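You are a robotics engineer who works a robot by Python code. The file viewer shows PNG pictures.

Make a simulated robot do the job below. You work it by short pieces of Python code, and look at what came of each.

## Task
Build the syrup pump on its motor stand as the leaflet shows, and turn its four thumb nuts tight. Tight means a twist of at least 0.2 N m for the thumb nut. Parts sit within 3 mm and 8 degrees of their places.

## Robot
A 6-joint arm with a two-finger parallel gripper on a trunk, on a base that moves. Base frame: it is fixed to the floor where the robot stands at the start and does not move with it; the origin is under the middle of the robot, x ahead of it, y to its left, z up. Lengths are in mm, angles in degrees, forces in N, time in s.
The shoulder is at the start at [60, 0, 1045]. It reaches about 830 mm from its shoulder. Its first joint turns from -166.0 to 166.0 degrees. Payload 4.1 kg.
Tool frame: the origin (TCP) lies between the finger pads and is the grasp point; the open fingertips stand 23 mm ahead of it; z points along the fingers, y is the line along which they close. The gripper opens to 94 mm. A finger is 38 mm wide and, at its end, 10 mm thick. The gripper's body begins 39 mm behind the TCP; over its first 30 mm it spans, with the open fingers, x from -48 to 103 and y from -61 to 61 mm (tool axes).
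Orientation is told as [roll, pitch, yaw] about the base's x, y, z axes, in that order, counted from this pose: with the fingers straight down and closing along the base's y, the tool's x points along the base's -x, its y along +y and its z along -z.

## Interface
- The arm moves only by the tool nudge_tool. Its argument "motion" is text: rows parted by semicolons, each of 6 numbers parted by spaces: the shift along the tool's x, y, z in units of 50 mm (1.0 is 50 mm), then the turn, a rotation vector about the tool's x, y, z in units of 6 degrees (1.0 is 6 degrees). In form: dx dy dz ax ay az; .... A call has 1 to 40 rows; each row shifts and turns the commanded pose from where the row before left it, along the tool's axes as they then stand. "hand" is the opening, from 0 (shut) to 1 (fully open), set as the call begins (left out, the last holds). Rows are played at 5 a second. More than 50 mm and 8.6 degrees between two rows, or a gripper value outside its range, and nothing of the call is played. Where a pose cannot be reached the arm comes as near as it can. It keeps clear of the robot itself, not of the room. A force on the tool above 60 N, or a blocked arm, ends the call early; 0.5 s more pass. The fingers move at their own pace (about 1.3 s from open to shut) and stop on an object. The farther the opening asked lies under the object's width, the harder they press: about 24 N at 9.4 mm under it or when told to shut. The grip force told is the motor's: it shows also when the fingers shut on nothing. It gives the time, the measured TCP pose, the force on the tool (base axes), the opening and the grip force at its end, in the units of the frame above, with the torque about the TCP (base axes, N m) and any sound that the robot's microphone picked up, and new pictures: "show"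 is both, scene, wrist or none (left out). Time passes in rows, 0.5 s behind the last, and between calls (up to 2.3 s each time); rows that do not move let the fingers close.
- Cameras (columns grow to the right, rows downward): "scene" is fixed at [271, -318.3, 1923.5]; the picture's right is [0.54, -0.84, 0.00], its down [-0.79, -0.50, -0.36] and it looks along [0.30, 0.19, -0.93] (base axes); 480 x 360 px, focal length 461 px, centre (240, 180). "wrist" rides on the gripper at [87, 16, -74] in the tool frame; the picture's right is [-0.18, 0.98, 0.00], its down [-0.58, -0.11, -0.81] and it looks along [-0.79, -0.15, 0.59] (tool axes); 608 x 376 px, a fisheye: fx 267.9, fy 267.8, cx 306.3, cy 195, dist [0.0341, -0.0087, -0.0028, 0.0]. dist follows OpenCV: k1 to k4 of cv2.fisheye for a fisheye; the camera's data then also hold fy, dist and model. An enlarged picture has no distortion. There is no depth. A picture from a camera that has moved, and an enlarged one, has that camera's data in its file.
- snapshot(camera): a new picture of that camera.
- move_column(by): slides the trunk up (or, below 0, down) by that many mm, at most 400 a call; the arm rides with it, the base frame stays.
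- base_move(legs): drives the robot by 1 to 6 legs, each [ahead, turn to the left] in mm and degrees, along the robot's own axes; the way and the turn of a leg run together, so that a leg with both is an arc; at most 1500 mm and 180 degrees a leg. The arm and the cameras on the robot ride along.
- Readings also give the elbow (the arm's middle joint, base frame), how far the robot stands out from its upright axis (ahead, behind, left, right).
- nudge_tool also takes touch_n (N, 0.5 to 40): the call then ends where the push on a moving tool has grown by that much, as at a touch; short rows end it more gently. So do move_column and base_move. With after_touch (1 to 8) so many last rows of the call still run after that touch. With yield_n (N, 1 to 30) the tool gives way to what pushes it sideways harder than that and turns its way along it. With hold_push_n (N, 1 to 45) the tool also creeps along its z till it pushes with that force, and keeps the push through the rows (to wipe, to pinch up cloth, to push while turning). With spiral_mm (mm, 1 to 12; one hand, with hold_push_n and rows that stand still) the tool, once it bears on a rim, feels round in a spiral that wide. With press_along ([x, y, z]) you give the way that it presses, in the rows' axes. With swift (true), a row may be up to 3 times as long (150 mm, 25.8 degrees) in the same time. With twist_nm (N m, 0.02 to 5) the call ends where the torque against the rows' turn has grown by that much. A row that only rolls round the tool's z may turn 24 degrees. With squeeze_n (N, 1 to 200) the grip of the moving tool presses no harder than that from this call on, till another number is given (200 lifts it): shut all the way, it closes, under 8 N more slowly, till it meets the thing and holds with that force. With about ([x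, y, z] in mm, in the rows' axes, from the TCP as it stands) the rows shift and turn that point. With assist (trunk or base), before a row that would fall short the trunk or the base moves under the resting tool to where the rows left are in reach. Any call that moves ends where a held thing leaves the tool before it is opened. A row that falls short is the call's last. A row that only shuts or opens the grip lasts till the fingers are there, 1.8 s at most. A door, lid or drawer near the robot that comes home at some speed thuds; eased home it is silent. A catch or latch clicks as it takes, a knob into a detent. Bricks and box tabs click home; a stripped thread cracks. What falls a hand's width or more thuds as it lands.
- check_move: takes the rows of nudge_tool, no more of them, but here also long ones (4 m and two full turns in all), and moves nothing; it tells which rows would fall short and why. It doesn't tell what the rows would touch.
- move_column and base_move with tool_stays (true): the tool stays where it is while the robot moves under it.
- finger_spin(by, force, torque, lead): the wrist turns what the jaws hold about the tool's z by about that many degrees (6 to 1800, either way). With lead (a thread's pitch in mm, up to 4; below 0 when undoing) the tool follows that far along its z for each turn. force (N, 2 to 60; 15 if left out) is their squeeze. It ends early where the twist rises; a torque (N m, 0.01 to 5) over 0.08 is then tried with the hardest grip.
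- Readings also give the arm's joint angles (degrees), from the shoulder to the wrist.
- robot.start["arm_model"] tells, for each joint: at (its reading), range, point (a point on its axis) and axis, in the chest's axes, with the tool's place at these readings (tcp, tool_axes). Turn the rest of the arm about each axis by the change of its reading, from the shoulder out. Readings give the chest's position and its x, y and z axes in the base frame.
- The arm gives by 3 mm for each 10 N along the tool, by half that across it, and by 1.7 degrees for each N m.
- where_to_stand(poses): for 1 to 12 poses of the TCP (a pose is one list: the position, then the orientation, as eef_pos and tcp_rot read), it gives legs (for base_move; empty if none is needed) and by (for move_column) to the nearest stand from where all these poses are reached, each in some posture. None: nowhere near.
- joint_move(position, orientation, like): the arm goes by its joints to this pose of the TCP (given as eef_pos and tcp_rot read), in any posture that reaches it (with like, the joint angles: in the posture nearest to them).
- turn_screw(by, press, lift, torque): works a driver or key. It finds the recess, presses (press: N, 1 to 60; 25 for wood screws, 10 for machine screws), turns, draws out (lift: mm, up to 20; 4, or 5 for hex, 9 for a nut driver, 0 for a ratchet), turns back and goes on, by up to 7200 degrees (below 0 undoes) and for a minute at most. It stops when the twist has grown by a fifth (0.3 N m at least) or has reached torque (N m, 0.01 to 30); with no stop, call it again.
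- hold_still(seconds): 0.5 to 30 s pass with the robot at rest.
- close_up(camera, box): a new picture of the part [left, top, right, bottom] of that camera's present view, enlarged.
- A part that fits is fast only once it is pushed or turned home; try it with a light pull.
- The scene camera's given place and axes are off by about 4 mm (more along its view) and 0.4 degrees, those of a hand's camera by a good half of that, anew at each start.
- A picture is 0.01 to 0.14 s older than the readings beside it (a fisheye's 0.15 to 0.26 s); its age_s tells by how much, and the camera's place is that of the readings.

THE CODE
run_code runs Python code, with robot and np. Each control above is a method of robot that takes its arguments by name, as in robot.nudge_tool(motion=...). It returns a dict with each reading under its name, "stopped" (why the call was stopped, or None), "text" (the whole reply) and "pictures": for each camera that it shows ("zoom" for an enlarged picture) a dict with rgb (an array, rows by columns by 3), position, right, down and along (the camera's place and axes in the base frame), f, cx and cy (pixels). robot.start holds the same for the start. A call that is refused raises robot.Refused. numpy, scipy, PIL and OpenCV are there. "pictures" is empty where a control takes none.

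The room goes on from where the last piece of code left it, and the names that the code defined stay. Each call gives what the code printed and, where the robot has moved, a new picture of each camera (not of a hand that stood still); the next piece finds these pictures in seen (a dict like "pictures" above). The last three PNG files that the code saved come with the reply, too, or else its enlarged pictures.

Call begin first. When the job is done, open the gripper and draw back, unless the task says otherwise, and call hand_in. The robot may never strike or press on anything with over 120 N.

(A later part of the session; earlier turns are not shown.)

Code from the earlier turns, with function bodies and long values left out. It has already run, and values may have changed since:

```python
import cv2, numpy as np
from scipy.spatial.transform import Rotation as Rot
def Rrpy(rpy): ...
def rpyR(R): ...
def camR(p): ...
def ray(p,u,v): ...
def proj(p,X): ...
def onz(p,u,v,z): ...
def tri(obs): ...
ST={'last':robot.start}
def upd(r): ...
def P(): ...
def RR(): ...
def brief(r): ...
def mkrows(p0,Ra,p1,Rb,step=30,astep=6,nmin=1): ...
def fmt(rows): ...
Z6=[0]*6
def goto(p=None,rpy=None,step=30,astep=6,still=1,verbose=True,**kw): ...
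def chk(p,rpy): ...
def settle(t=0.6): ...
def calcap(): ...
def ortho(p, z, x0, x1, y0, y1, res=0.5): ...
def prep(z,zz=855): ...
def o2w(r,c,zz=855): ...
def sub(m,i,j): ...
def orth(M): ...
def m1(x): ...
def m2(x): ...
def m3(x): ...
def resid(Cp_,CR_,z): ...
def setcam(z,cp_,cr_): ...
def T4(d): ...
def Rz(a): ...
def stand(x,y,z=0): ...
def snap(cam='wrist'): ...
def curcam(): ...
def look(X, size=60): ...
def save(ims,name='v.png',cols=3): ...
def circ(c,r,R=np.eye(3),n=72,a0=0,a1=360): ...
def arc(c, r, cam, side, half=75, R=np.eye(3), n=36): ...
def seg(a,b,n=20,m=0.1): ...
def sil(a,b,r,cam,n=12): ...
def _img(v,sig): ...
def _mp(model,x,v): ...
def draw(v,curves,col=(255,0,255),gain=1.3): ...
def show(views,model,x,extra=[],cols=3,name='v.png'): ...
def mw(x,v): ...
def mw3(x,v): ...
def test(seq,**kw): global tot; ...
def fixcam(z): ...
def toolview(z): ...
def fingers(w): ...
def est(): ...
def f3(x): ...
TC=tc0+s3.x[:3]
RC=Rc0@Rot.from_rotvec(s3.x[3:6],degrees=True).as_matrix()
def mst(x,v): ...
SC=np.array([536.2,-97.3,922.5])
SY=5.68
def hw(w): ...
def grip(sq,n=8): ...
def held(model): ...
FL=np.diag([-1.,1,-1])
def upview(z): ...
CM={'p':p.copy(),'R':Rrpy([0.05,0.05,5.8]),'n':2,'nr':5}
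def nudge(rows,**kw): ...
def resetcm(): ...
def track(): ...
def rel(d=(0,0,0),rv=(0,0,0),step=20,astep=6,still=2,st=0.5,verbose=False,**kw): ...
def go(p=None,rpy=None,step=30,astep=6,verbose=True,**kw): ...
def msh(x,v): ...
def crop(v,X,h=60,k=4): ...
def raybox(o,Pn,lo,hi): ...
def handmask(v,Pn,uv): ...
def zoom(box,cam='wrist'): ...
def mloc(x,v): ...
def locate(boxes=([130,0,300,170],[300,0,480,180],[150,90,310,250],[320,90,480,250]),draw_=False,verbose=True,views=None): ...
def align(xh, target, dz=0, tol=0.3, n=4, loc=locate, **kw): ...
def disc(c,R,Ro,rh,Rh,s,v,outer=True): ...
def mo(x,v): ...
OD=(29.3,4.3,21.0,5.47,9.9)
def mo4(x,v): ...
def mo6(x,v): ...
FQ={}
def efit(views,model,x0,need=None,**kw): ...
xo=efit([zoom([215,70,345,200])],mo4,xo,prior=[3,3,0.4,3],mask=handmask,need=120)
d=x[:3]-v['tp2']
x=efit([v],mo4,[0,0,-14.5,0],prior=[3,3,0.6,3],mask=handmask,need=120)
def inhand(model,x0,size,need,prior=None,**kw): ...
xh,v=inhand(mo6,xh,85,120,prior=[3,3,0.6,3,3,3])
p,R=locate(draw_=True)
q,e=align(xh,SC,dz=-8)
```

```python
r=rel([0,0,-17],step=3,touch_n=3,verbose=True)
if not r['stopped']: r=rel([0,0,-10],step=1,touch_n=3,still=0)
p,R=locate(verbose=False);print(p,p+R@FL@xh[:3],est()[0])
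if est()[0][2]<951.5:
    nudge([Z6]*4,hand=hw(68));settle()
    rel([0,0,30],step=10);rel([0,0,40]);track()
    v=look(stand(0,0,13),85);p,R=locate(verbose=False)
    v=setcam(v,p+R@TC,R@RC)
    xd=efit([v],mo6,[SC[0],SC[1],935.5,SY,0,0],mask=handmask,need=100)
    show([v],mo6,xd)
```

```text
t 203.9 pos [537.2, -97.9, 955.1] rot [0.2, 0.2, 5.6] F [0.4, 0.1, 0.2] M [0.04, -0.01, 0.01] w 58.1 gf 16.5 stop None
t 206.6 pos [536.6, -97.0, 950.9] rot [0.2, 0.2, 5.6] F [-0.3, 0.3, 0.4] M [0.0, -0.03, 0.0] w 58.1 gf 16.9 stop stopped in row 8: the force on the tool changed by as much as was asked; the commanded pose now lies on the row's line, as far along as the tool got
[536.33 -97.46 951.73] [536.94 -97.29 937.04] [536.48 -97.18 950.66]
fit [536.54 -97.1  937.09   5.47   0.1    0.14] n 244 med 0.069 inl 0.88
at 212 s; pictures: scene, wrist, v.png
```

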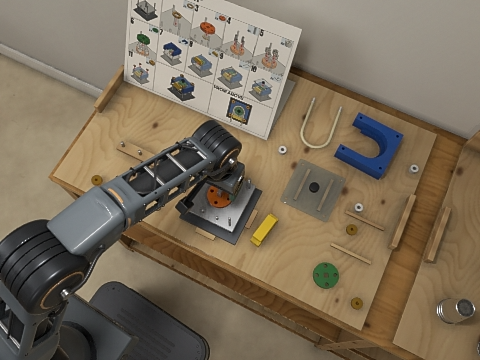

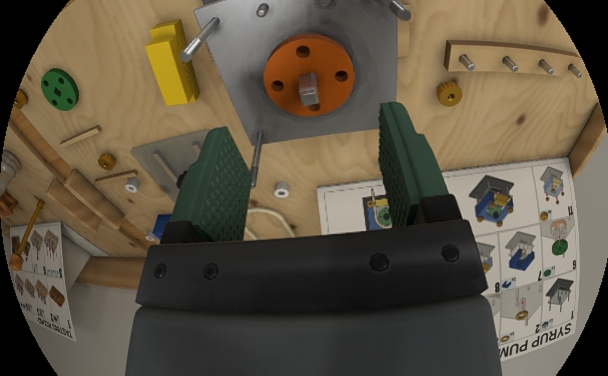

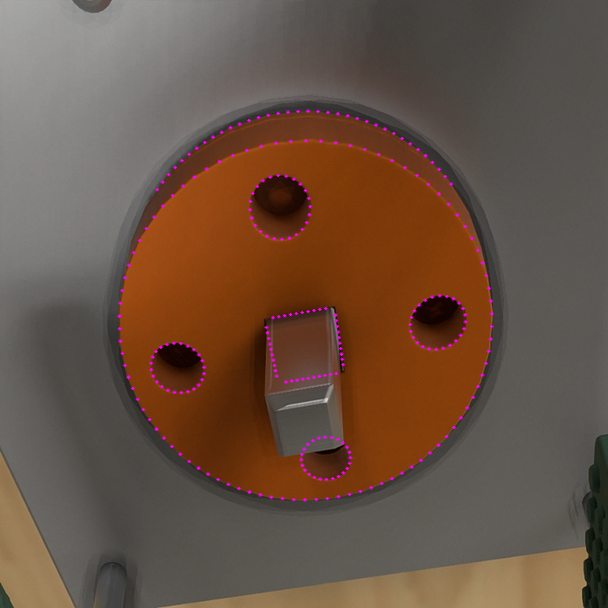

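```python
PINS=[np.array(p) for p in[(545.9,43.8,894.),(540.9,93.5,894.),(536,143.1,894.),(531,192.6,894.)]]
def fwd(yaw): return Rz(yaw)@np.array([1.,0,0])
pn=PINS[0]
go([*(pn+11*fwd(SY))[:2],1020],[0,0,SY],hand=hw(22))
go([*(pn+11*fwd(SY))[:2],925],[0,0,SY])
v=look(pn-[0,0,8],36)
def mpin(x,v):
    c=x[:3];r=x[3]
    return sil(c-[0,0,2.5],c-[0,0,16],r,v,16)+[arc(c,x[4],v,-1,60),arc(c-[0,0,x[6]],x[5],v,1,60)]
x=efit([v],mpin,[*pn,3.9,2.9,4.4,18],prior=[3,3,0.5,1,1,1,1],mask=handmask,thr=0.6)
save([draw(v,[],gain=1.6),draw(v,mpin(x,v),gain=1.6)])
```

```text
t 214.1 pos [555.6, 45.6, 1019.5] rot [0.1, 0.4, 5.6] F [0.3, -0.3, -0.3] M [0.01, 0.02, -0.02] w 24.3 gf 0.1 stop None
t 215.8 pos [557.3, 43.8, 925.4] rot [-0.1, -0.1, 5.4] F [-0.1, 0.0, -0.2] M [0.01, -0.01, -0.02] w 22.6 gf 0.1 stop None
fit [546.04  45.1  893.95   3.9    3.78   4.6   16.52] n 104 med 0.015 inl 1.00
at 216 s; pictures: scene, wrist, v.png
```

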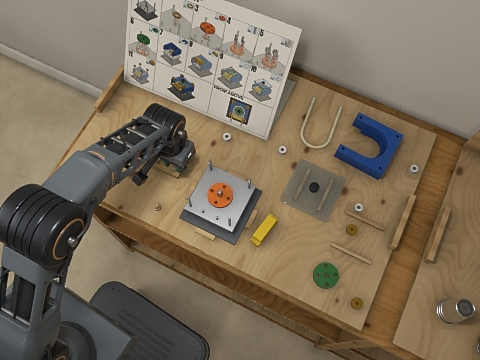

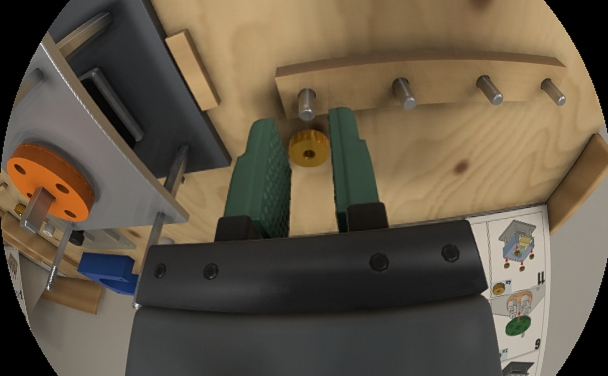

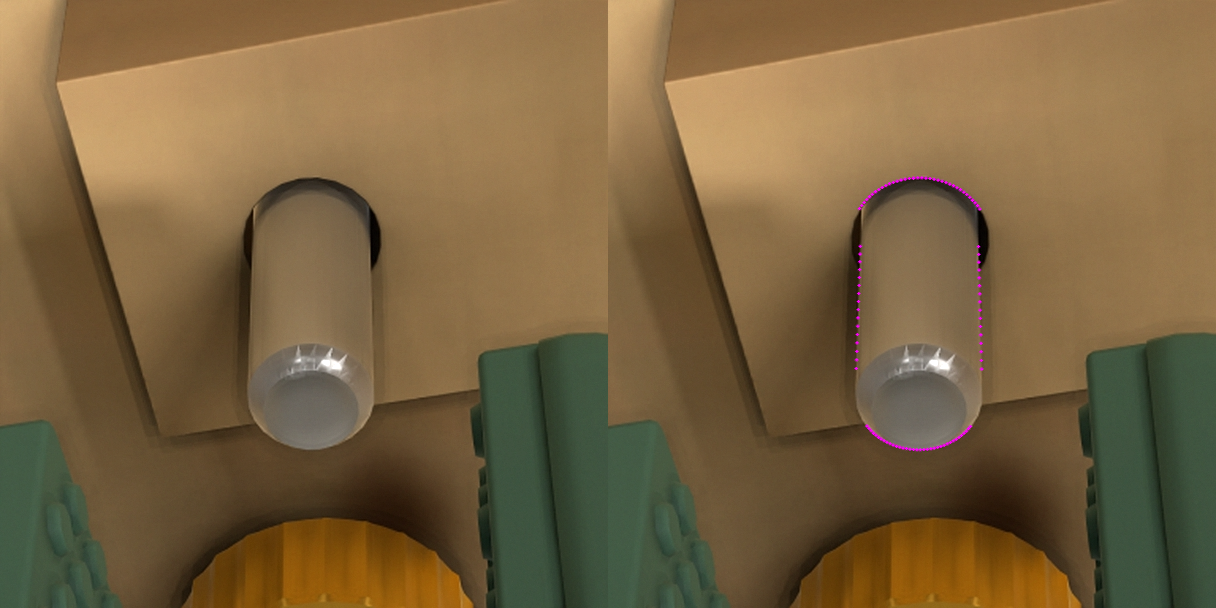

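```python
def mpin3(x,v):
    c=x[:3]
    return sil(c-[0,0,3],c-[0,0,15],3.93,v,16)+[arc(c,2.95,v,-1,50),arc(c,2.95,v,1,50,n=16)]
def findpin(pn,v=None):
    v=v or look(pn-[0,0,8],36)
    best=None
    for dx in(-1.5,0,1.5):
        x=efit([v],mpin3,pn+dx*fwd(SY),prior=[3,3,0.05],search=(1.2,0.6,0.3,0.2),mask=handmask,thr=0.5,verbose=False)
        sc=FQ['n']*FQ['inl']
        if best is None or sc>best[0]: best=(sc,x)
    print('pin',best)
    if best[0]<45: show([v],mpin3,best[1]);raise RuntimeError('pin not found')
    return best[1],v
x,v=findpin(np.array([546.5,45.1,894]),v)
im1=draw(v,mpin3(x,v),gain=1.6)
d=x+11*fwd(SY)-v['tp2'];print(d)
rel([d[0],d[1],-10],step=5,hand=hw(17));track()
x,v=findpin(x);d=x+11*fwd(SY)-v['tp2'];print(d)
im2=draw(v,mpin3(x,v),gain=1.6)
rel([d[0],d[1],d[2]+11],step=3,touch_n=3);track()
x,v=findpin(x);print(Rz(SY).T@(x-v['tp2']),CM['p'],v['tp2'])
save([im1,im2,draw(v,mpin3(x,v),gain=1.6)])
```

```text
pin (79.8, array([546.86,  45.02, 894.  ]))
[  0.46   1.46 -31.53]
pin (84.0, array([546.21,  45.01, 894.01]))
[ -0.05  -0.05 -22.16]
pin (84.0, array([544.63,  44.89, 893.99]))
[-12.94   0.15  -9.77] [557.39  46.16 904.17] [557.53  46.03 903.76]
at 219 s; pictures: scene, wrist, v.png
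```

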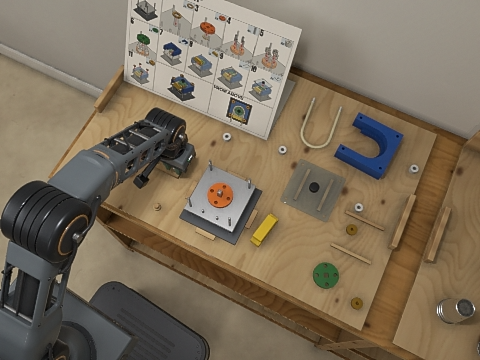

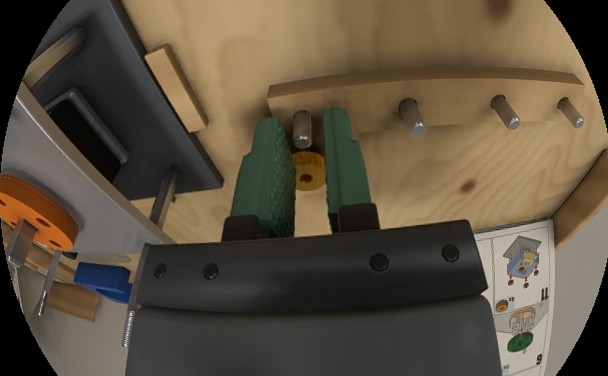

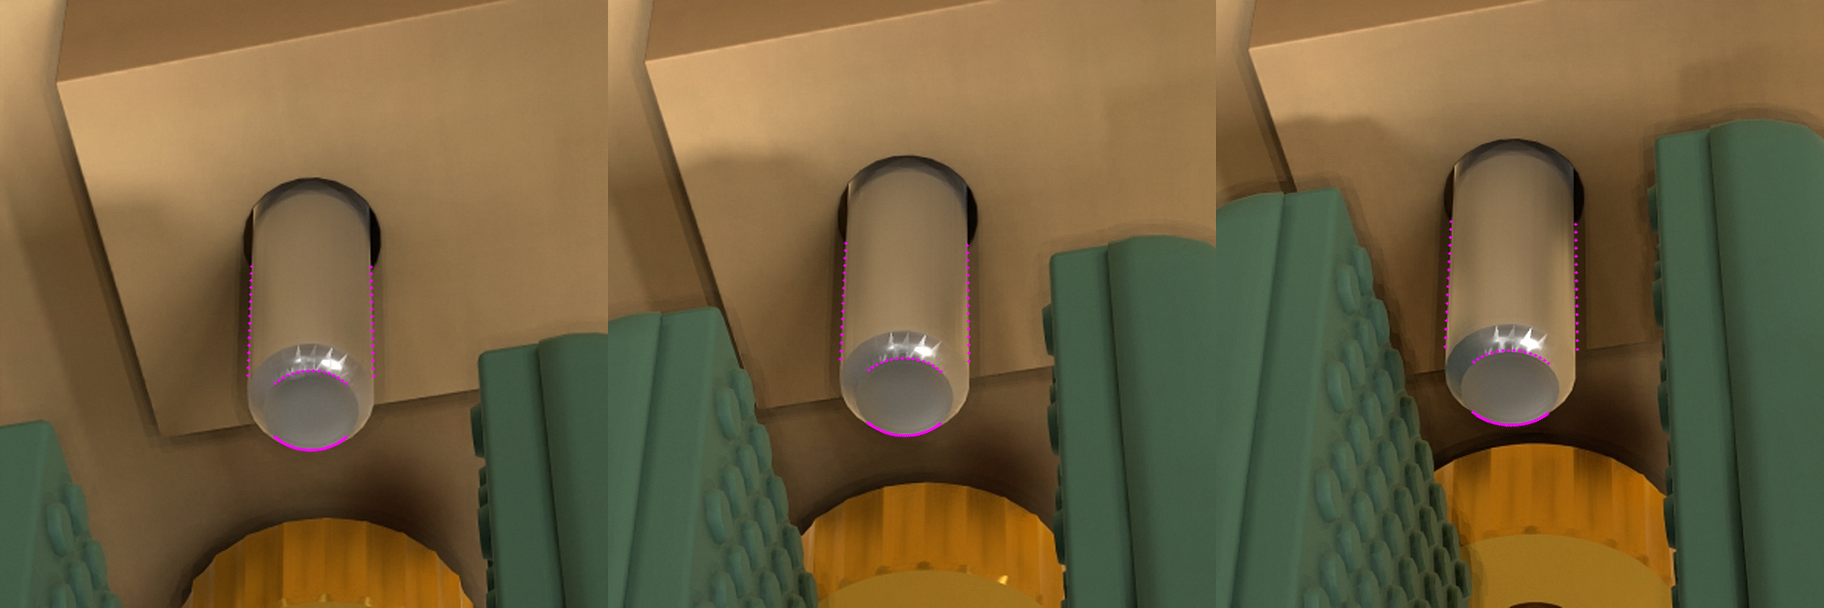

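```python
grip(14)
v0=upview(look(x-[0,0,8],40))
r=rel([0,0,24],step=3,touch_n=4,verbose=True)
rel([0,0,30])
v1=upview(look(P()+RR()@FL@[-12.5,0,-25],44))
save([draw(v0,[],gain=1.6),draw(v1,[],gain=1.6)])
```

```text
t 221.8 pos [558.0, 45.8, 903.0] rot [-0.1, -0.1, 5.4] F [-0.6, 0.1, -0.5] M [-0.01, 0.01, 0.05] w 6.7 gf 17.7 stop None
t 224.0 pos [557.2, 44.8, 928.9] rot [-0.1, -0.2, 5.4] F [-0.1, -0.5, 0.5] M [-0.01, -0.01, 0.0] w 6.7 gf 16.3 stop None
at 226 s; pictures: scene, wrist, v.png
```

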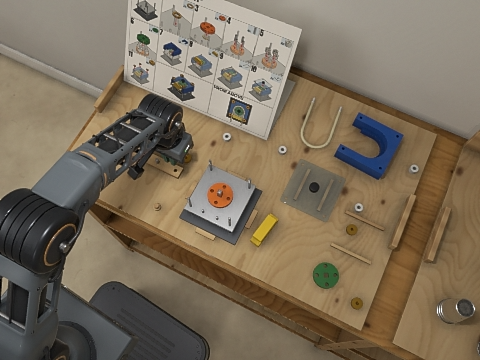

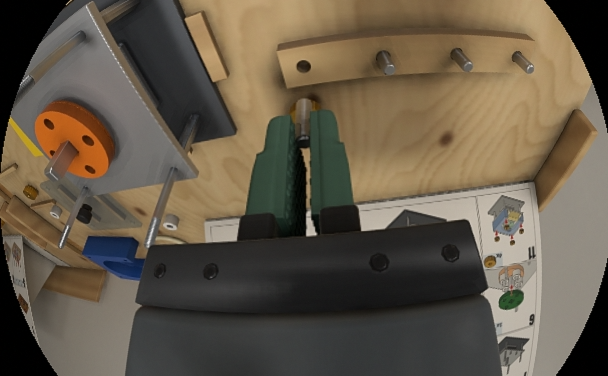

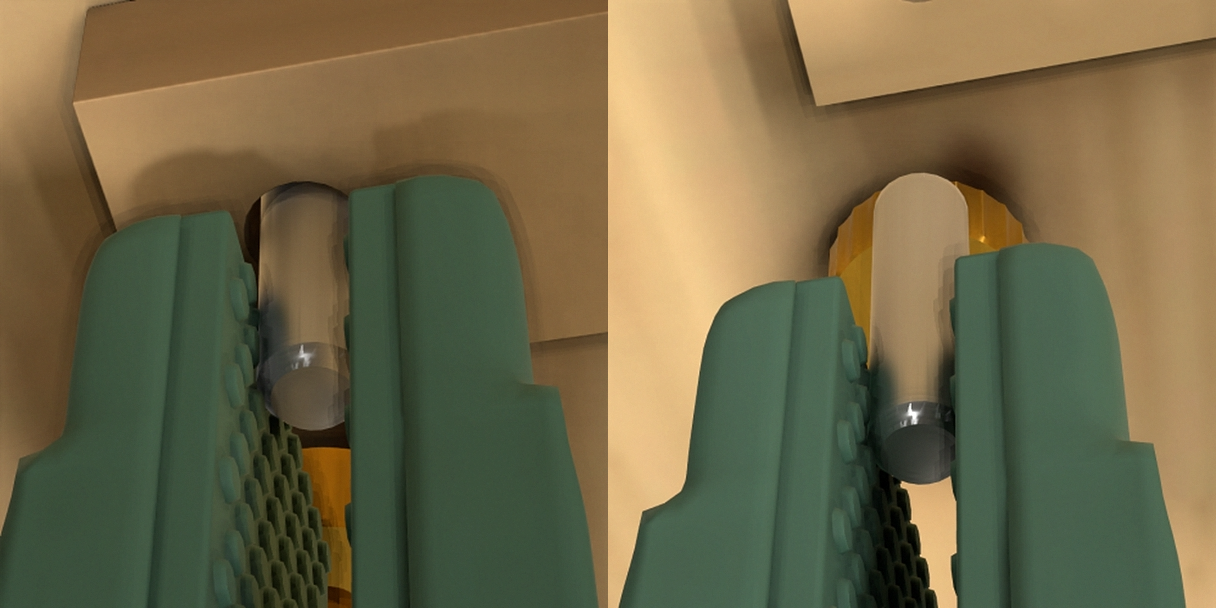

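```python
def mph(x,v):
    c=x[:3];L=x[3];R=Rot.from_euler('xy',x[4:6],degrees=True).as_matrix();ax=R[:,2]
    return sil(c-3*ax,c-(L-3)*ax,3.9,v,24)+[arc(c,2.95,v,-1,45,R),arc(c,2.95,v,1,45,R,n=16),arc(c-(L-1.6)*ax,3.9,v,1,60,R)]
def pinhand(x0,v=None,pz=0.2):
    v=v or upview(look(P()+RR()@FL@(np.array(x0[:3])-[0,0,15]),44))
    x=efit([v],mph,x0,prior=[2,0.3,pz,2,0.5,0.3],search=(1.5,0.8,0.4,0.25),mask=handmask,thr=0.5,need=50)
    return x,v
xp,v=pinhand([-12.3,0.1,-10.3,31,0,0],v1)
im1=draw(v,mph(xp,v),gain=1.6)
DISC=np.array([536.4,-97.2,936.1,5.47])
def hole(k): return DISC[:3]+21*fwd(DISC[3]+90*k)
h=hole(0);t=h+12.3*fwd(SY)
go([*P()[:2],1030]);go([t[0],t[1],1030],[0,0,SY]);go([t[0],t[1],992],[0,0,SY])
def mod(x,v):
    R=Rz(x[3]);c=x[:3];cs=[circ(c,OD[0],R,120),arc(c-[0,0,OD[4]],OD[0],v,1,50)]
    for k in FREE: cs.append(circ(c+21*fwd(x[3]+90*k),OD[1],R,30))
    return cs
FREE=[0,1,2,3]
def finddisc(need=110):
    v=look(DISC[:3],80);x=efit([v],mod,DISC,prior=[2,2,2,2],mask=handmask,need=need,search=(2,1,0.5,0.3));return x,v
xd,v=finddisc();xp,v2=pinhand(xp)
save([im1,draw(v,mod(xd,v),gain=1.6),draw(v2,mph(xp,v2),gain=1.6)])
```

```text
fit [-12.26   0.6  -10.41  29.71  -0.25   0.15] n 92 med 0.010 inl 1.00
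t 227.5 pos [558.0, 46.3, 1030.7] rot [-0.1, -0.1, 5.4] F [-0.5, 0.7, -1.1] M [-0.02, 0.02, -0.02] w 6.7 gf 17.3 stop None
t 229.5 pos [568.0, -95.1, 1030.0] rot [-0.1, -0.1, 5.4] F [-0.1, -0.5, 0.1] M [0.05, 0.01, -0.04] w 6.7 gf 17.2 stop None
t 230.9 pos [569.3, -94.5, 992.4] rot [-0.1, -0.1, 5.4] F [0.1, -0.3, -1.3] M [0.01, 0.02, 0.0] w 6.7 gf 17.7 stop None
fit [536.13 -97.49 936.95   5.27] n 253 med 0.064 inl 0.86
fit [-12.03   0.72 -10.53  29.85  -0.39   0.22] n 98 med 0.020 inl 0.96
at 231 s; pictures: scene, wrist, v.png
```

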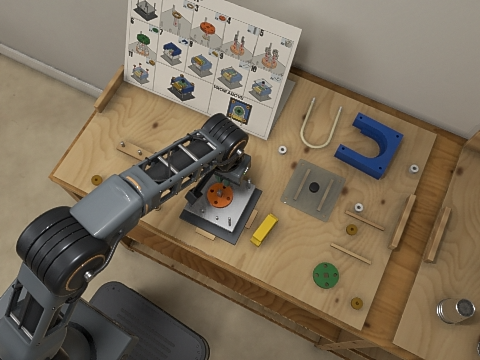

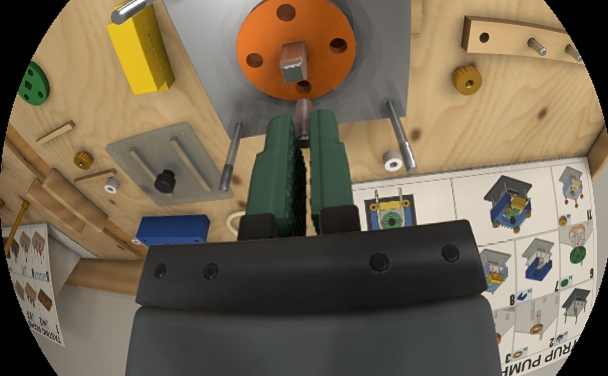

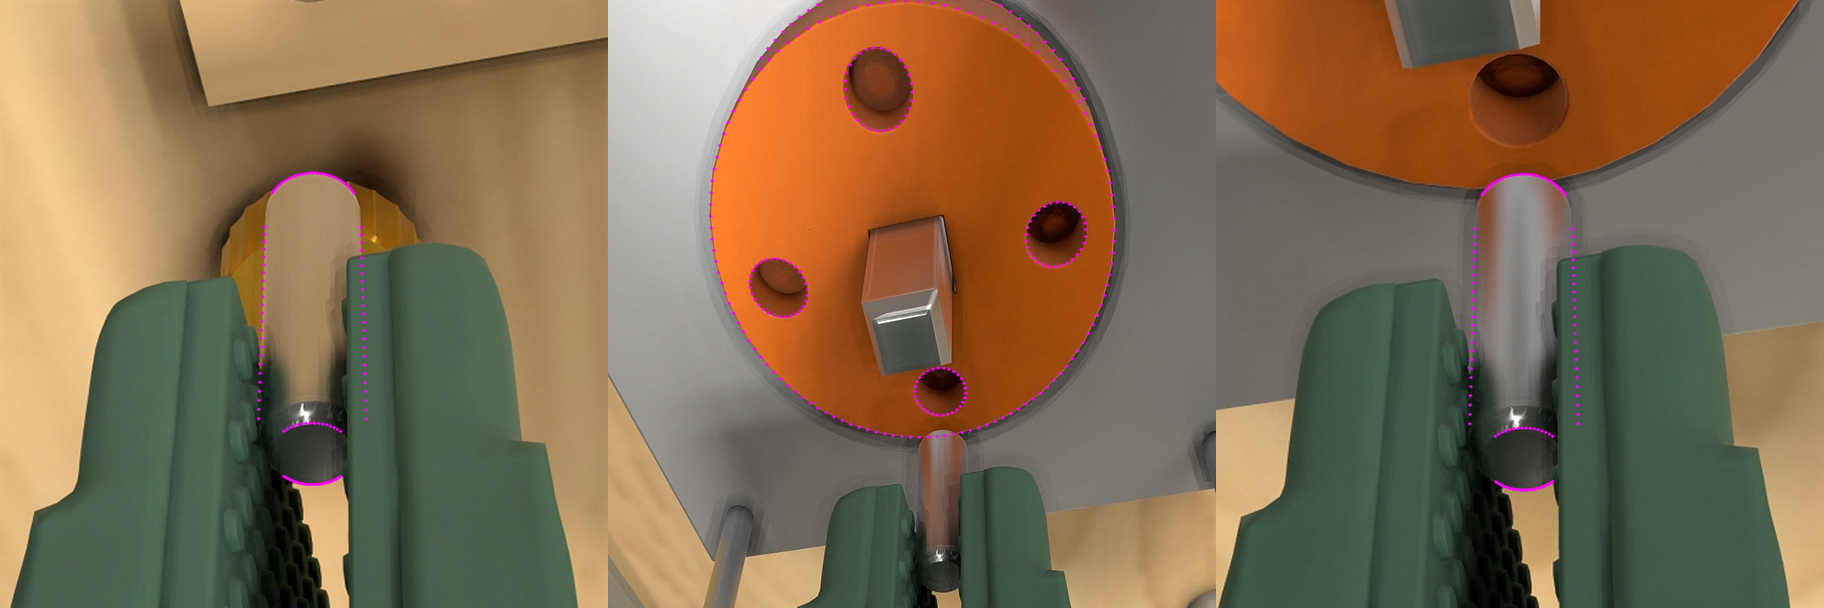

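```python
def discframe(xd,v):
    # tool pose such that the disc sits at DISC
    dR=Rz(DISC[3]-xd[3]);return DISC[:3]+dR@(v['tp2']-xd[:3]),dR@v['tR2']
def tip(xp): return np.array(xp[:3])-Rot.from_euler('xy',xp[4:6],degrees=True).as_matrix()[:,2]*xp[3]
p,R=discframe(xd,v);q=p+R@FL@tip(xp);print(q)
tgt=DISC[:3]+Rz(SY)@[17.5,13.5,6]
rel(tgt-q,step=4,touch_n=3)
r=rel([0,0,-10],step=0.8,touch_n=2,still=0)
print(settle(1)['wrist_force'])
xd,v=finddisc();xp2,v2=pinhand(xp);p,R=discframe(xd,v);print(p+R@FL@tip(xp2))
save([draw(v,mod(xd,v),gain=1.6),draw(v2,mph(xp2,v2),gain=1.6)])
```

```text
[557.61 -94.61 950.83]
t 235.3 pos [563.5, -82.3, 978.9] rot [0.3, 0.0, 5.5] F [-0.6, -0.5, -0.1] M [-0.01, 0.01, 0.01] w 6.7 gf 17.2 stop stopped in row 9: the force on the tool changed by as much as was asked; the commanded pose now lies on the row's line, as far along as the tool got
[0.5, 0.6, 0.5]
fit [535.96 -97.6  937.21   5.73] n 242 med 0.097 inl 0.64
fit [-12.01   0.63 -10.56  29.73  -0.17   0.39] n 93 med 0.014 inl 1.00
[552.67 -81.79 937.61]
at 237 s; pictures: scene, wrist, v.png
```

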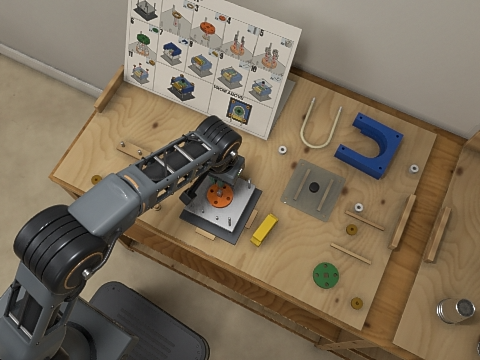

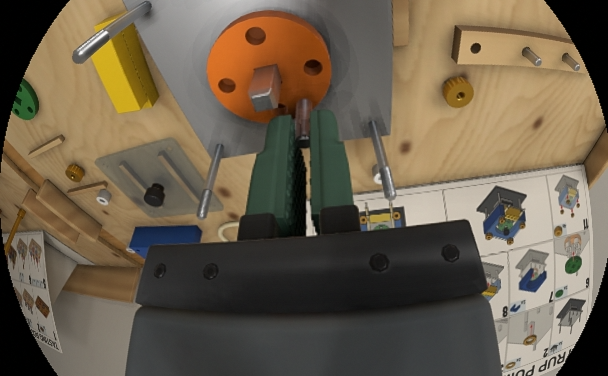

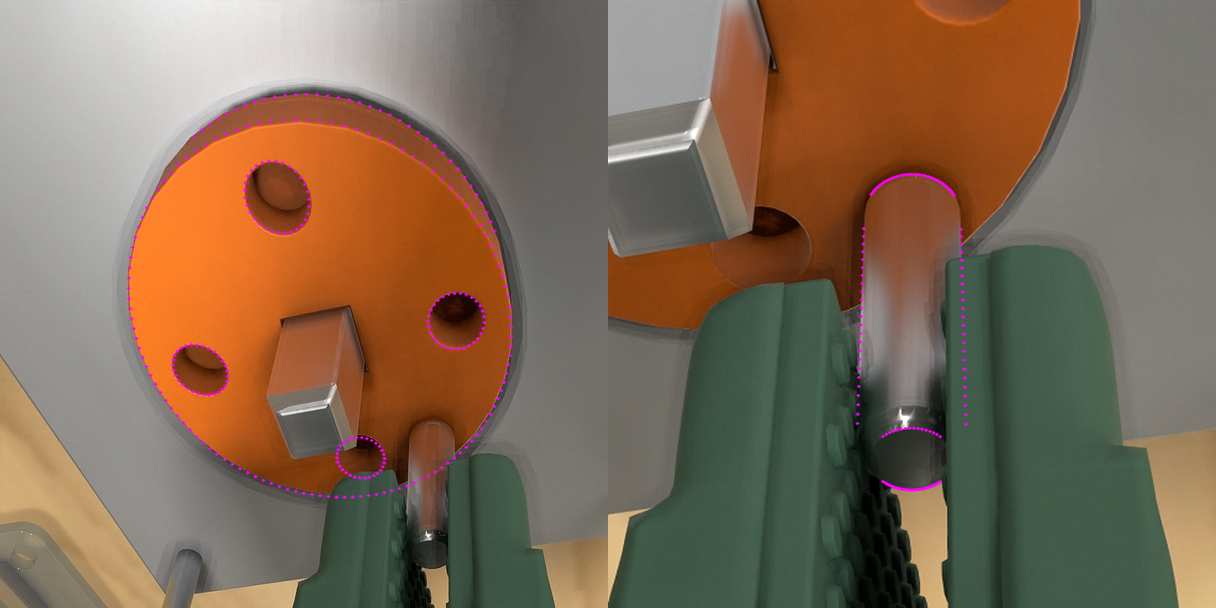

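```python
def mod6(x,v):
    R=Rot.from_euler('xyz',[x[4],x[5],x[3]],degrees=True).as_matrix();c=x[:3];cs=[circ(c,OD[0],R,120),arc(c-R@[0,0,OD[4]],OD[0],v,1,50,R)]
    for k in FREE: cs.append(circ(c+21*R@fwd(90*k),OD[1],R,30))
    return cs
x6=efit([v],mod6,np.r_[xd,0,0],mask=handmask,search=(1,0.5,0.3,0.2))
Rd=Rot.from_euler('xyz',[x6[4],x6[5],x6[3]],degrees=True).as_matrix()
print('tip in disc frame',Rd.T@(v['tp2']+v['tR2']@FL@tip(xp2)-x6[:3]))
rel([0,0,5]);xd,vv=finddisc();x6b=efit([vv],mod6,np.r_[xd,0,0],mask=handmask,search=(1,0.5,0.3,0.2))
save([draw(v,mod6(x6,v),gain=1.6),draw(vv,mod6(x6b,vv),gain=1.6)])
```

```text
fit [536.03 -97.52 936.99   5.21  -1.16   1.91] n 247 med 0.058 inl 0.87
tip in disc frame [17.39 13.83  2.59]
fit [535.78 -98.7  937.28   5.25] n 258 med 0.063 inl 0.82
fit [535.74 -98.7  937.38   5.32   0.15   0.2 ] n 257 med 0.059 inl 0.83
at 238 s; pictures: scene, wrist, v.png
```

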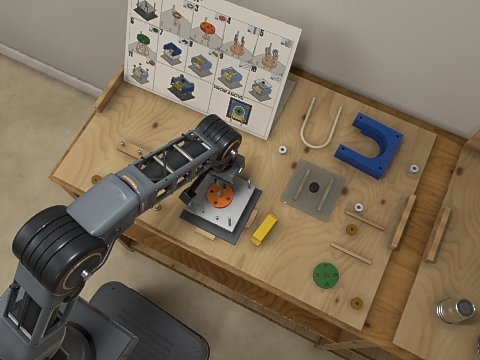

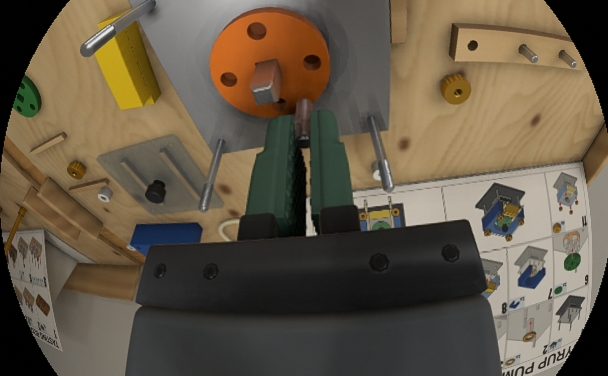

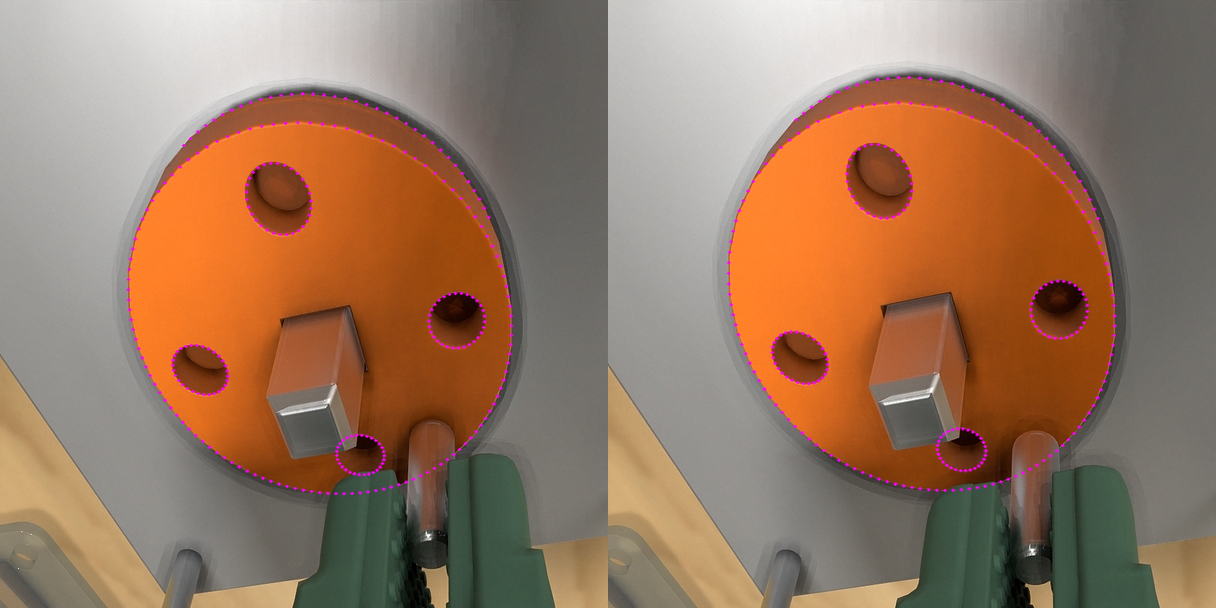

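```python
def mph(x,v):
    c=x[:3];L=x[3];R=Rot.from_euler('xy',x[4:6],degrees=True).as_matrix();ax=R[:,2]
    return sil(c-3*ax,c-(L-3)*ax,3.99,v,24)+[arc(c,3.02,v,-1,45,R),arc(c,3.02,v,1,45,R,n=16),arc(c-(L-1.6)*ax,3.99,v,1,60,R)]
def mpin3(x,v):
    c=x[:3]
    return sil(c-[0,0,3],c-[0,0,14],3.99,v,16)+[arc(c,3.02,v,-1,50),arc(c,3.02,v,1,50,n=16)]
for p_ in PINS: p_[2]=892.1
def pinhand(x0,v=None,pz=0.4):
    v=v or upview(look(P()+RR()@FL@(np.array(x0[:3])-[0,0,15]),44))
    x0=np.r_[x0[0],0.22,x0[2],30.4,0,x0[5]]
    x=efit([v],mph,x0,prior=[2,0.06,pz,0.1,0.3,1],search=(1.5,0.8,0.4,0.25),mask=handmask,thr=0.5,need=50)
    return x,v
xp,v=pinhand([-10.3,0.2,-12.4,30.4,0,0]);print(tip(xp))
def locdisc(verbose=False):
    global LD
    v=look(DISC[:3],80);x=efit([v],mod,DISC,prior=[2,2,2,2],mask=handmask,need=90,search=(2,1,0.5,0.3),verbose=verbose);LD=(x,v)
    return discframe(x,v)
q,e=align(tip(xp),hole(0),dz=-1.5,loc=locdisc)
save([draw(LD[1],mod(*LD),gain=1.6),look(hole(0)+[0,0,8],44)])
```

```text
fit [-10.06   0.22 -12.67  30.37  -0.07   0.57] n 93 med 0.012 inl 1.00
[-10.37   0.18 -43.04]
held at [554.58 -81.62 940.37] err [  2.73 -13.58] rpy [0.31 0.03 5.73]
held at [556.95 -95.88 939.09] err [0.36 0.68] rpy [ 0.28 -0.    5.7 ]
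held at [557.84 -95.19 938.76] err [-0.54 -0.01] rpy [ 0.27 -0.    5.68]
held at [557.85 -95.22 938.79] err [-0.55  0.02] rpy [ 0.27 -0.01  5.68]
held at [557.03 -95.72 938.74] err [0.27 0.52] rpy [ 0.29 -0.03  5.66]
at 243 s; pictures: scene, wrist, v.png
```

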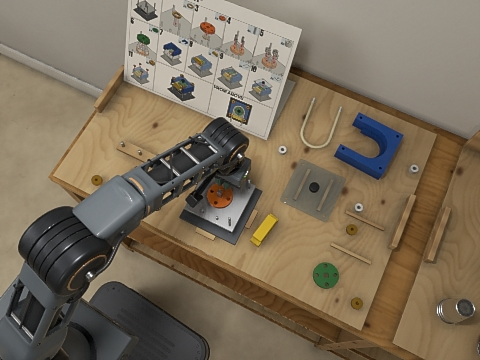

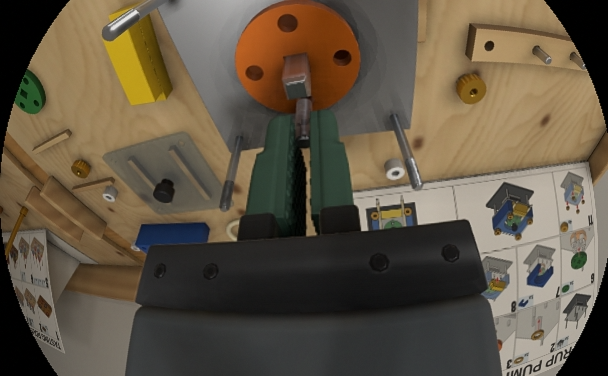

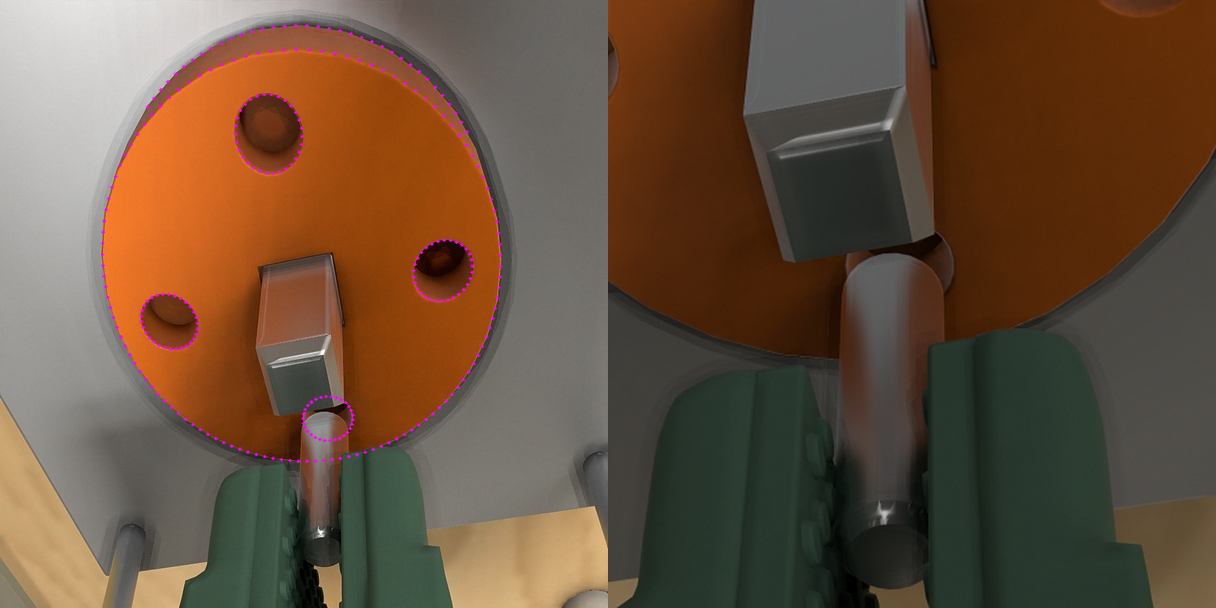

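```python
rel([e[0]*.5,e[1]*.5,-1.5],step=1,st=0,still=0)
r=rel([0,0,-14],step=0.8,touch_n=3,still=0)
print(settle(1)['wrist_force'])
FREE=[1,2,3]
v=look(DISC[:3],80);x6=efit([v],mod6,np.r_[DISC,0,0],mask=handmask,search=(2,1,0.5,0.3,0.2))
xp2,v2=pinhand(xp)
Rd=Rot.from_euler('xyz',[x6[4],x6[5],x6[3]],degrees=True).as_matrix()
print('tip in disc frame',Rd.T@(v['tp2']+v['tR2']@FL@tip(xp2)-x6[:3]))
save([draw(v,mod6(x6,v),gain=1.6),draw(v2,mph(xp2,v2),gain=1.6)])
```

```text
t 247.3 pos [566.4, -94.6, 970.9] rot [0.3, 0.0, 5.5] F [-0.2, -1.0, 1.1] M [-0.01, 0.03, -0.01] w 6.7 gf 17.2 stop stopped in row 16: the force on the tool changed by as much as was asked; the commanded pose now lies on the row's line, as far along as the tool got
[0.3, 0.4, 0.5]
fit [535.4  -97.44 936.14   6.18   0.08   0.4 ] n 218 med 0.052 inl 0.90
fit [-10.11   0.23 -12.61  30.42   0.02   1.32] n 67 med 0.011 inl 0.87
tip in disc frame [20.46  0.17 -8.38]
at 249 s; pictures: scene, wrist, v.png
```

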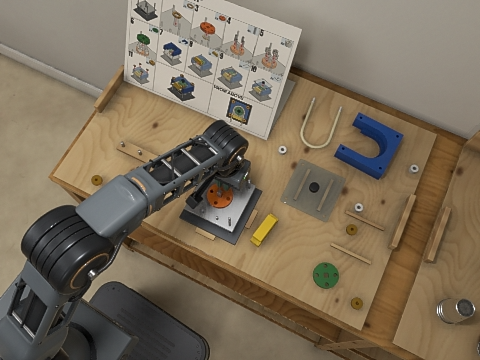

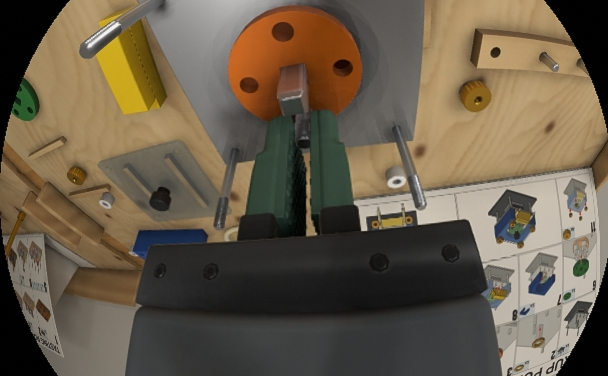

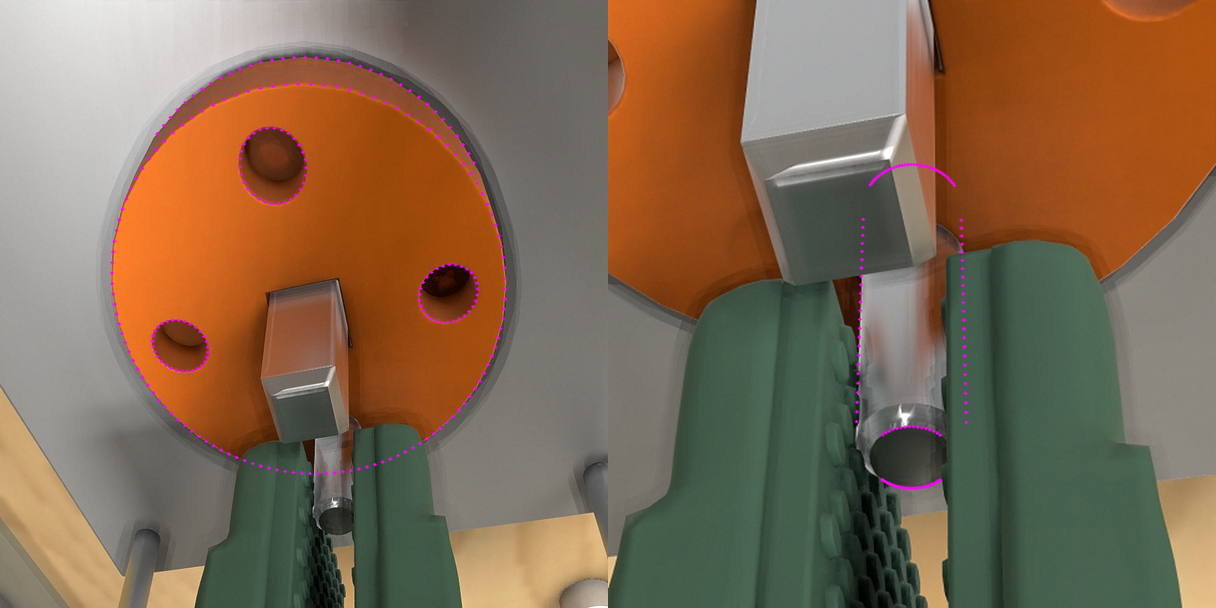

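```python
def release(w,up=25,up2=0):
    nudge([Z6]*4,hand=hw(w));settle()
    rel([0,0,up],step=5,touch_n=4)
    if up2: rel([0,0,up2])
    track()
release(15)
a=look(DISC[:3]+[0,0,8],80)
def pickpin(k):
    pn=PINS[k].copy();t=pn+11.5*fwd(SY)
    go([*P()[:2],1025],verbose=False)
    go([t[0],t[1],1025],[0,0,SY],hand=hw(17),verbose=False)
    go([t[0],t[1],922],[0,0,SY],verbose=False)
    x,v=findpin(pn);d=x+11.5*fwd(SY)-v['tp2']
    rel([d[0],d[1],-6],step=5);track()
    x,v=findpin(x);d=x+11.5*fwd(SY)-v['tp2'];print(d)
    r=rel([d[0],d[1],d[2]+12.5],step=3,touch_n=3);track()
    if r['stopped']: raise RuntimeError('touch')
    x,v=findpin(x);o=Rz(SY).T@(x-v['tp2']);print(o)
    if abs(o[1])>1.2 or abs(o[0]+11.5)>2.2: raise RuntimeError('off')
    r=grip(14)
    if not 5.5<r['gripper_width']<8.5: raise RuntimeError('grip')
    r=rel([0,0,24],step=3,touch_n=4)
    if r['stopped']: raise RuntimeError('stuck')
    go([*P()[:2],1035],verbose=False)
    return pinhand([o[0],0.2,o[2],30.4,0,0],pz=1)
xp,v=pickpin(1)
save([a,draw(v,mph(xp,v),gain=1.6)])
```

```text
pin (79.8, array([542.5 ,  94.23, 892.11]))
pin (77.75999999999999, array([542.92,  94.11, 892.11]))
[ -0.94  -0.57 -24.88]
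pin (84.0, array([542.78,  94.22, 892.11]))
[-12.01  -0.26 -11.83]
t 264.6 pos [555.3, 95.2, 903.9] rot [-0.1, -0.1, 5.6] F [-1.3, -0.3, 0.3] M [0.02, 0.03, -0.01] w 6.8 gf 18.1 stop None
fit [-11.57   0.18 -12.22  30.38  -0.29   0.45] n 97 med 0.012 inl 0.99
at 269 s; pictures: scene, wrist, v.png
```

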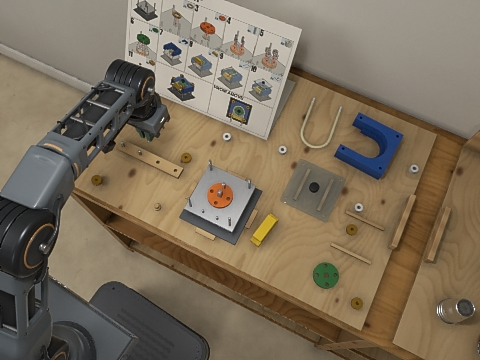

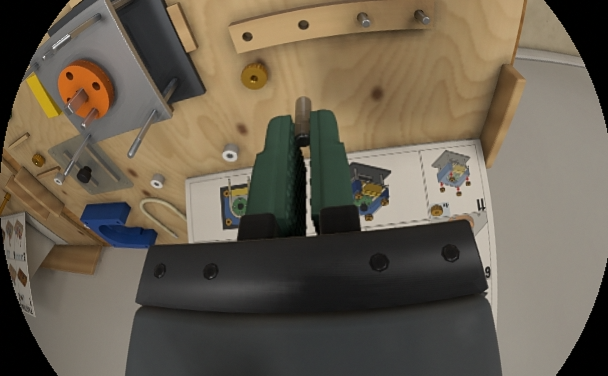

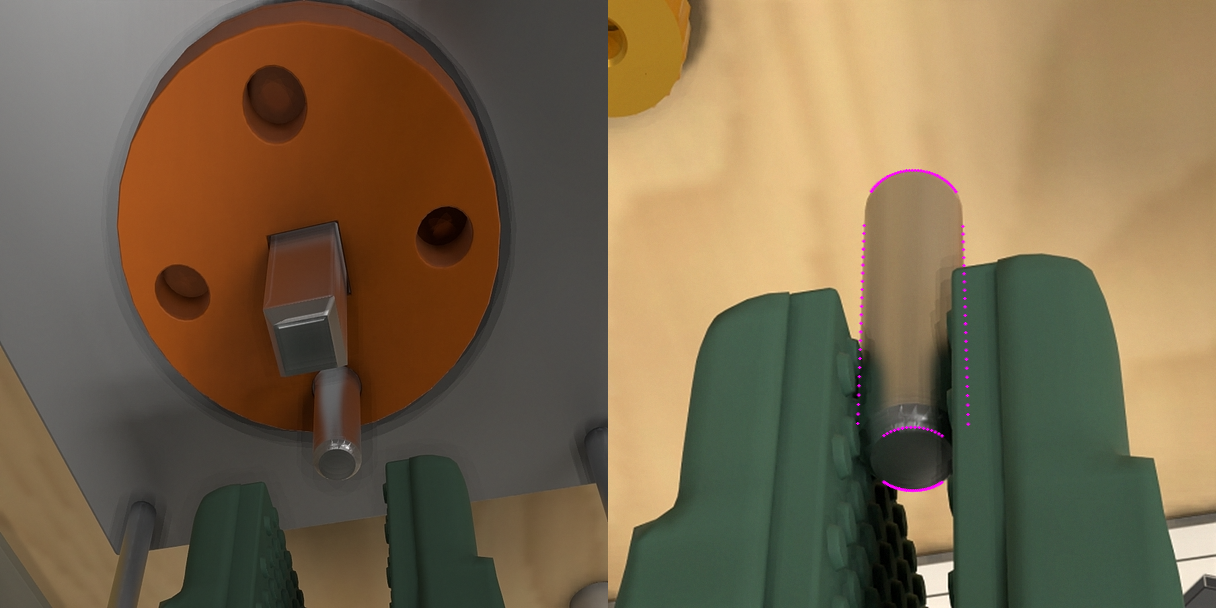

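```python
def overhole(k,yaw,xp,via=None):
    t=hole(k)-Rz(yaw)@tip(xp)
    if via is not None: go([t[0],t[1],1035],[0,0,via],verbose=False,astep=8)
    go([t[0],t[1],1035],[0,0,yaw],verbose=False,astep=8)
    go([t[0],t[1],t[2]+9],[0,0,yaw],step=15)
    xp,v=pinhand(xp)
    q,e=align(tip(xp),hole(k),dz=-6,loc=locdisc,tol=0.4,n=3)
    return xp,q,e
def pushpin(k,xp,q,e):
    if np.linalg.norm(e)>0.9: raise RuntimeError('not aligned')
    rel([e[0]*.5,e[1]*.5,-1.5],step=1,st=0,still=0)
    r=rel([0,0,-15],step=0.8,touch_n=3,still=0)
    print(settle(1)['wrist_force'])
    if k in FREE: FREE.remove(k)
    v=look(DISC[:3],80);x6=efit([v],mod6,np.r_[DISC,0,0],mask=handmask,search=(2,1,0.5,0.3,0.2),prior=[2,2,2,2,2,2])
    Rd=Rot.from_euler('xyz',[x6[4],x6[5],x6[3]],degrees=True).as_matrix()
    t=Rd.T@(v['tp2']+v['tR2']@FL@tip(xp)-x6[:3]);print('tip in disc frame',t)
    return t,draw(v,mod6(x6,v),gain=1.6)
DISC[3]=6.0
xp,q,e=overhole(2,SY-180,xp,via=-85)
print(ST['last']['joint angles'])
save([draw(LD[1],mod(*LD),gain=1.6),look(hole(2)+[0,0,8],44)])
```

```text
t 277.8 pos [503.6, -100.8, 988.1] rot [-0.3, 0.0, -174.2] F [0.8, -0.8, 0.1] M [0.0, -0.03, -0.02] w 6.8 gf 17.3 stop None
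fit [-11.78   0.19 -12.01  30.38  -0.15   0.4 ] n 97 med 0.007 inl 1.00
held at [514.6  -98.68 944.32] err [ 0.91 -0.72] rpy [  -0.27    0.01 -174.48]
held at [515.4  -99.53 938.27] err [0.12 0.14] rpy [  -0.26   -0.03 -174.57]
[13.0, 23.3, 0.0, 100.8, 0.2, 56.0, 161.0]
at 279 s; pictures: scene, wrist, v.png
```

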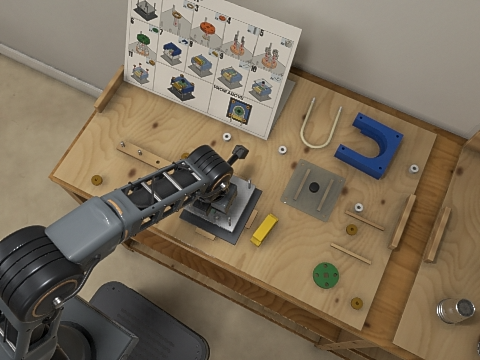

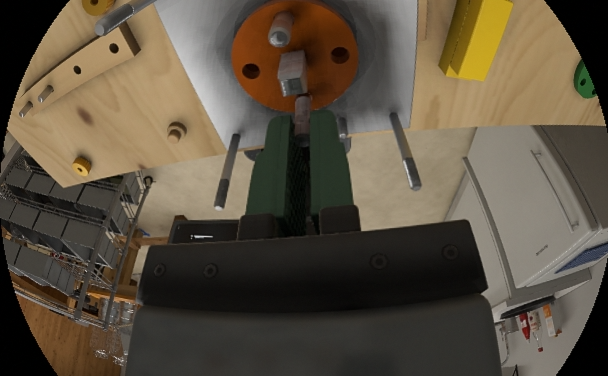

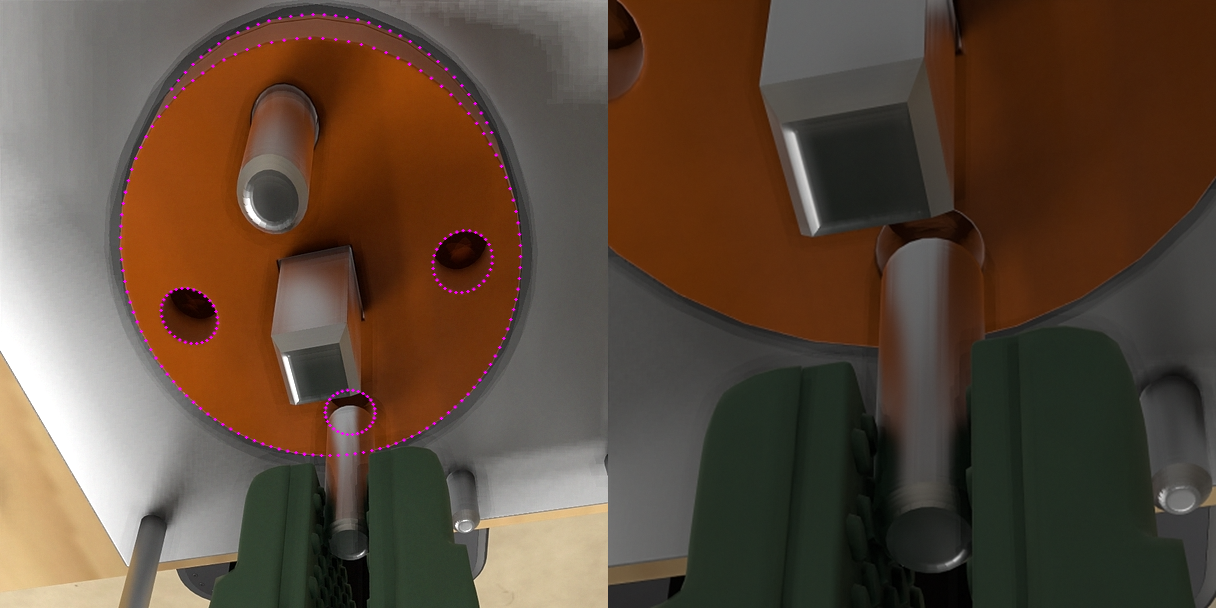

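```python
t,im=pushpin(2,xp,q,e)
if t[2]<-7.3:
    release(15);a=look(DISC[:3]+[0,0,8],80)
    go([*P()[:2],1030],verbose=False);go([530,0,1030],[0,0,-85],astep=8,verbose=False)
    xp,v=pickpin(2)
    save([im,a,draw(v,mph(xp,v),gain=1.6)])
else: save([im])
```

```text
t 283.3 pos [504.3, -102.1, 970.5] rot [-0.3, 0.0, -174.2] F [-0.7, -0.5, 0.6] M [-0.02, 0.03, 0.0] w 6.8 gf 17.7 stop stopped in row 15: the force on the tool changed by as much as was asked; the commanded pose now lies on the row's line, as far along as the tool got
[-0.2, 0.9, 0.9]
fit [535.53 -97.59 936.56   6.46   0.09   0.06] n 189 med 0.063 inl 0.87
tip in disc frame [-20.96   0.07  -8.44]
pin (77.28, array([536.81, 144.46, 892.1 ]))
pin (84.0, array([536.41, 144.16, 892.09]))
[ -0.7   -0.28 -23.04]
pin (84.0, array([537.39, 144.22, 892.09]))
[-10.87  -0.2  -13.35]
t 306.4 pos [548.2, 145.2, 905.5] rot [-0.2, 0.2, 5.6] F [0.0, -0.2, 0.1] M [0.0, -0.01, 0.02] w 6.9 gf 18.3 stop None
fit [-10.38   0.18 -13.9   30.38  -0.43   0.19] n 98 med 0.011 inl 0.99
at 311 s; pictures: scene, wrist, v.png
```

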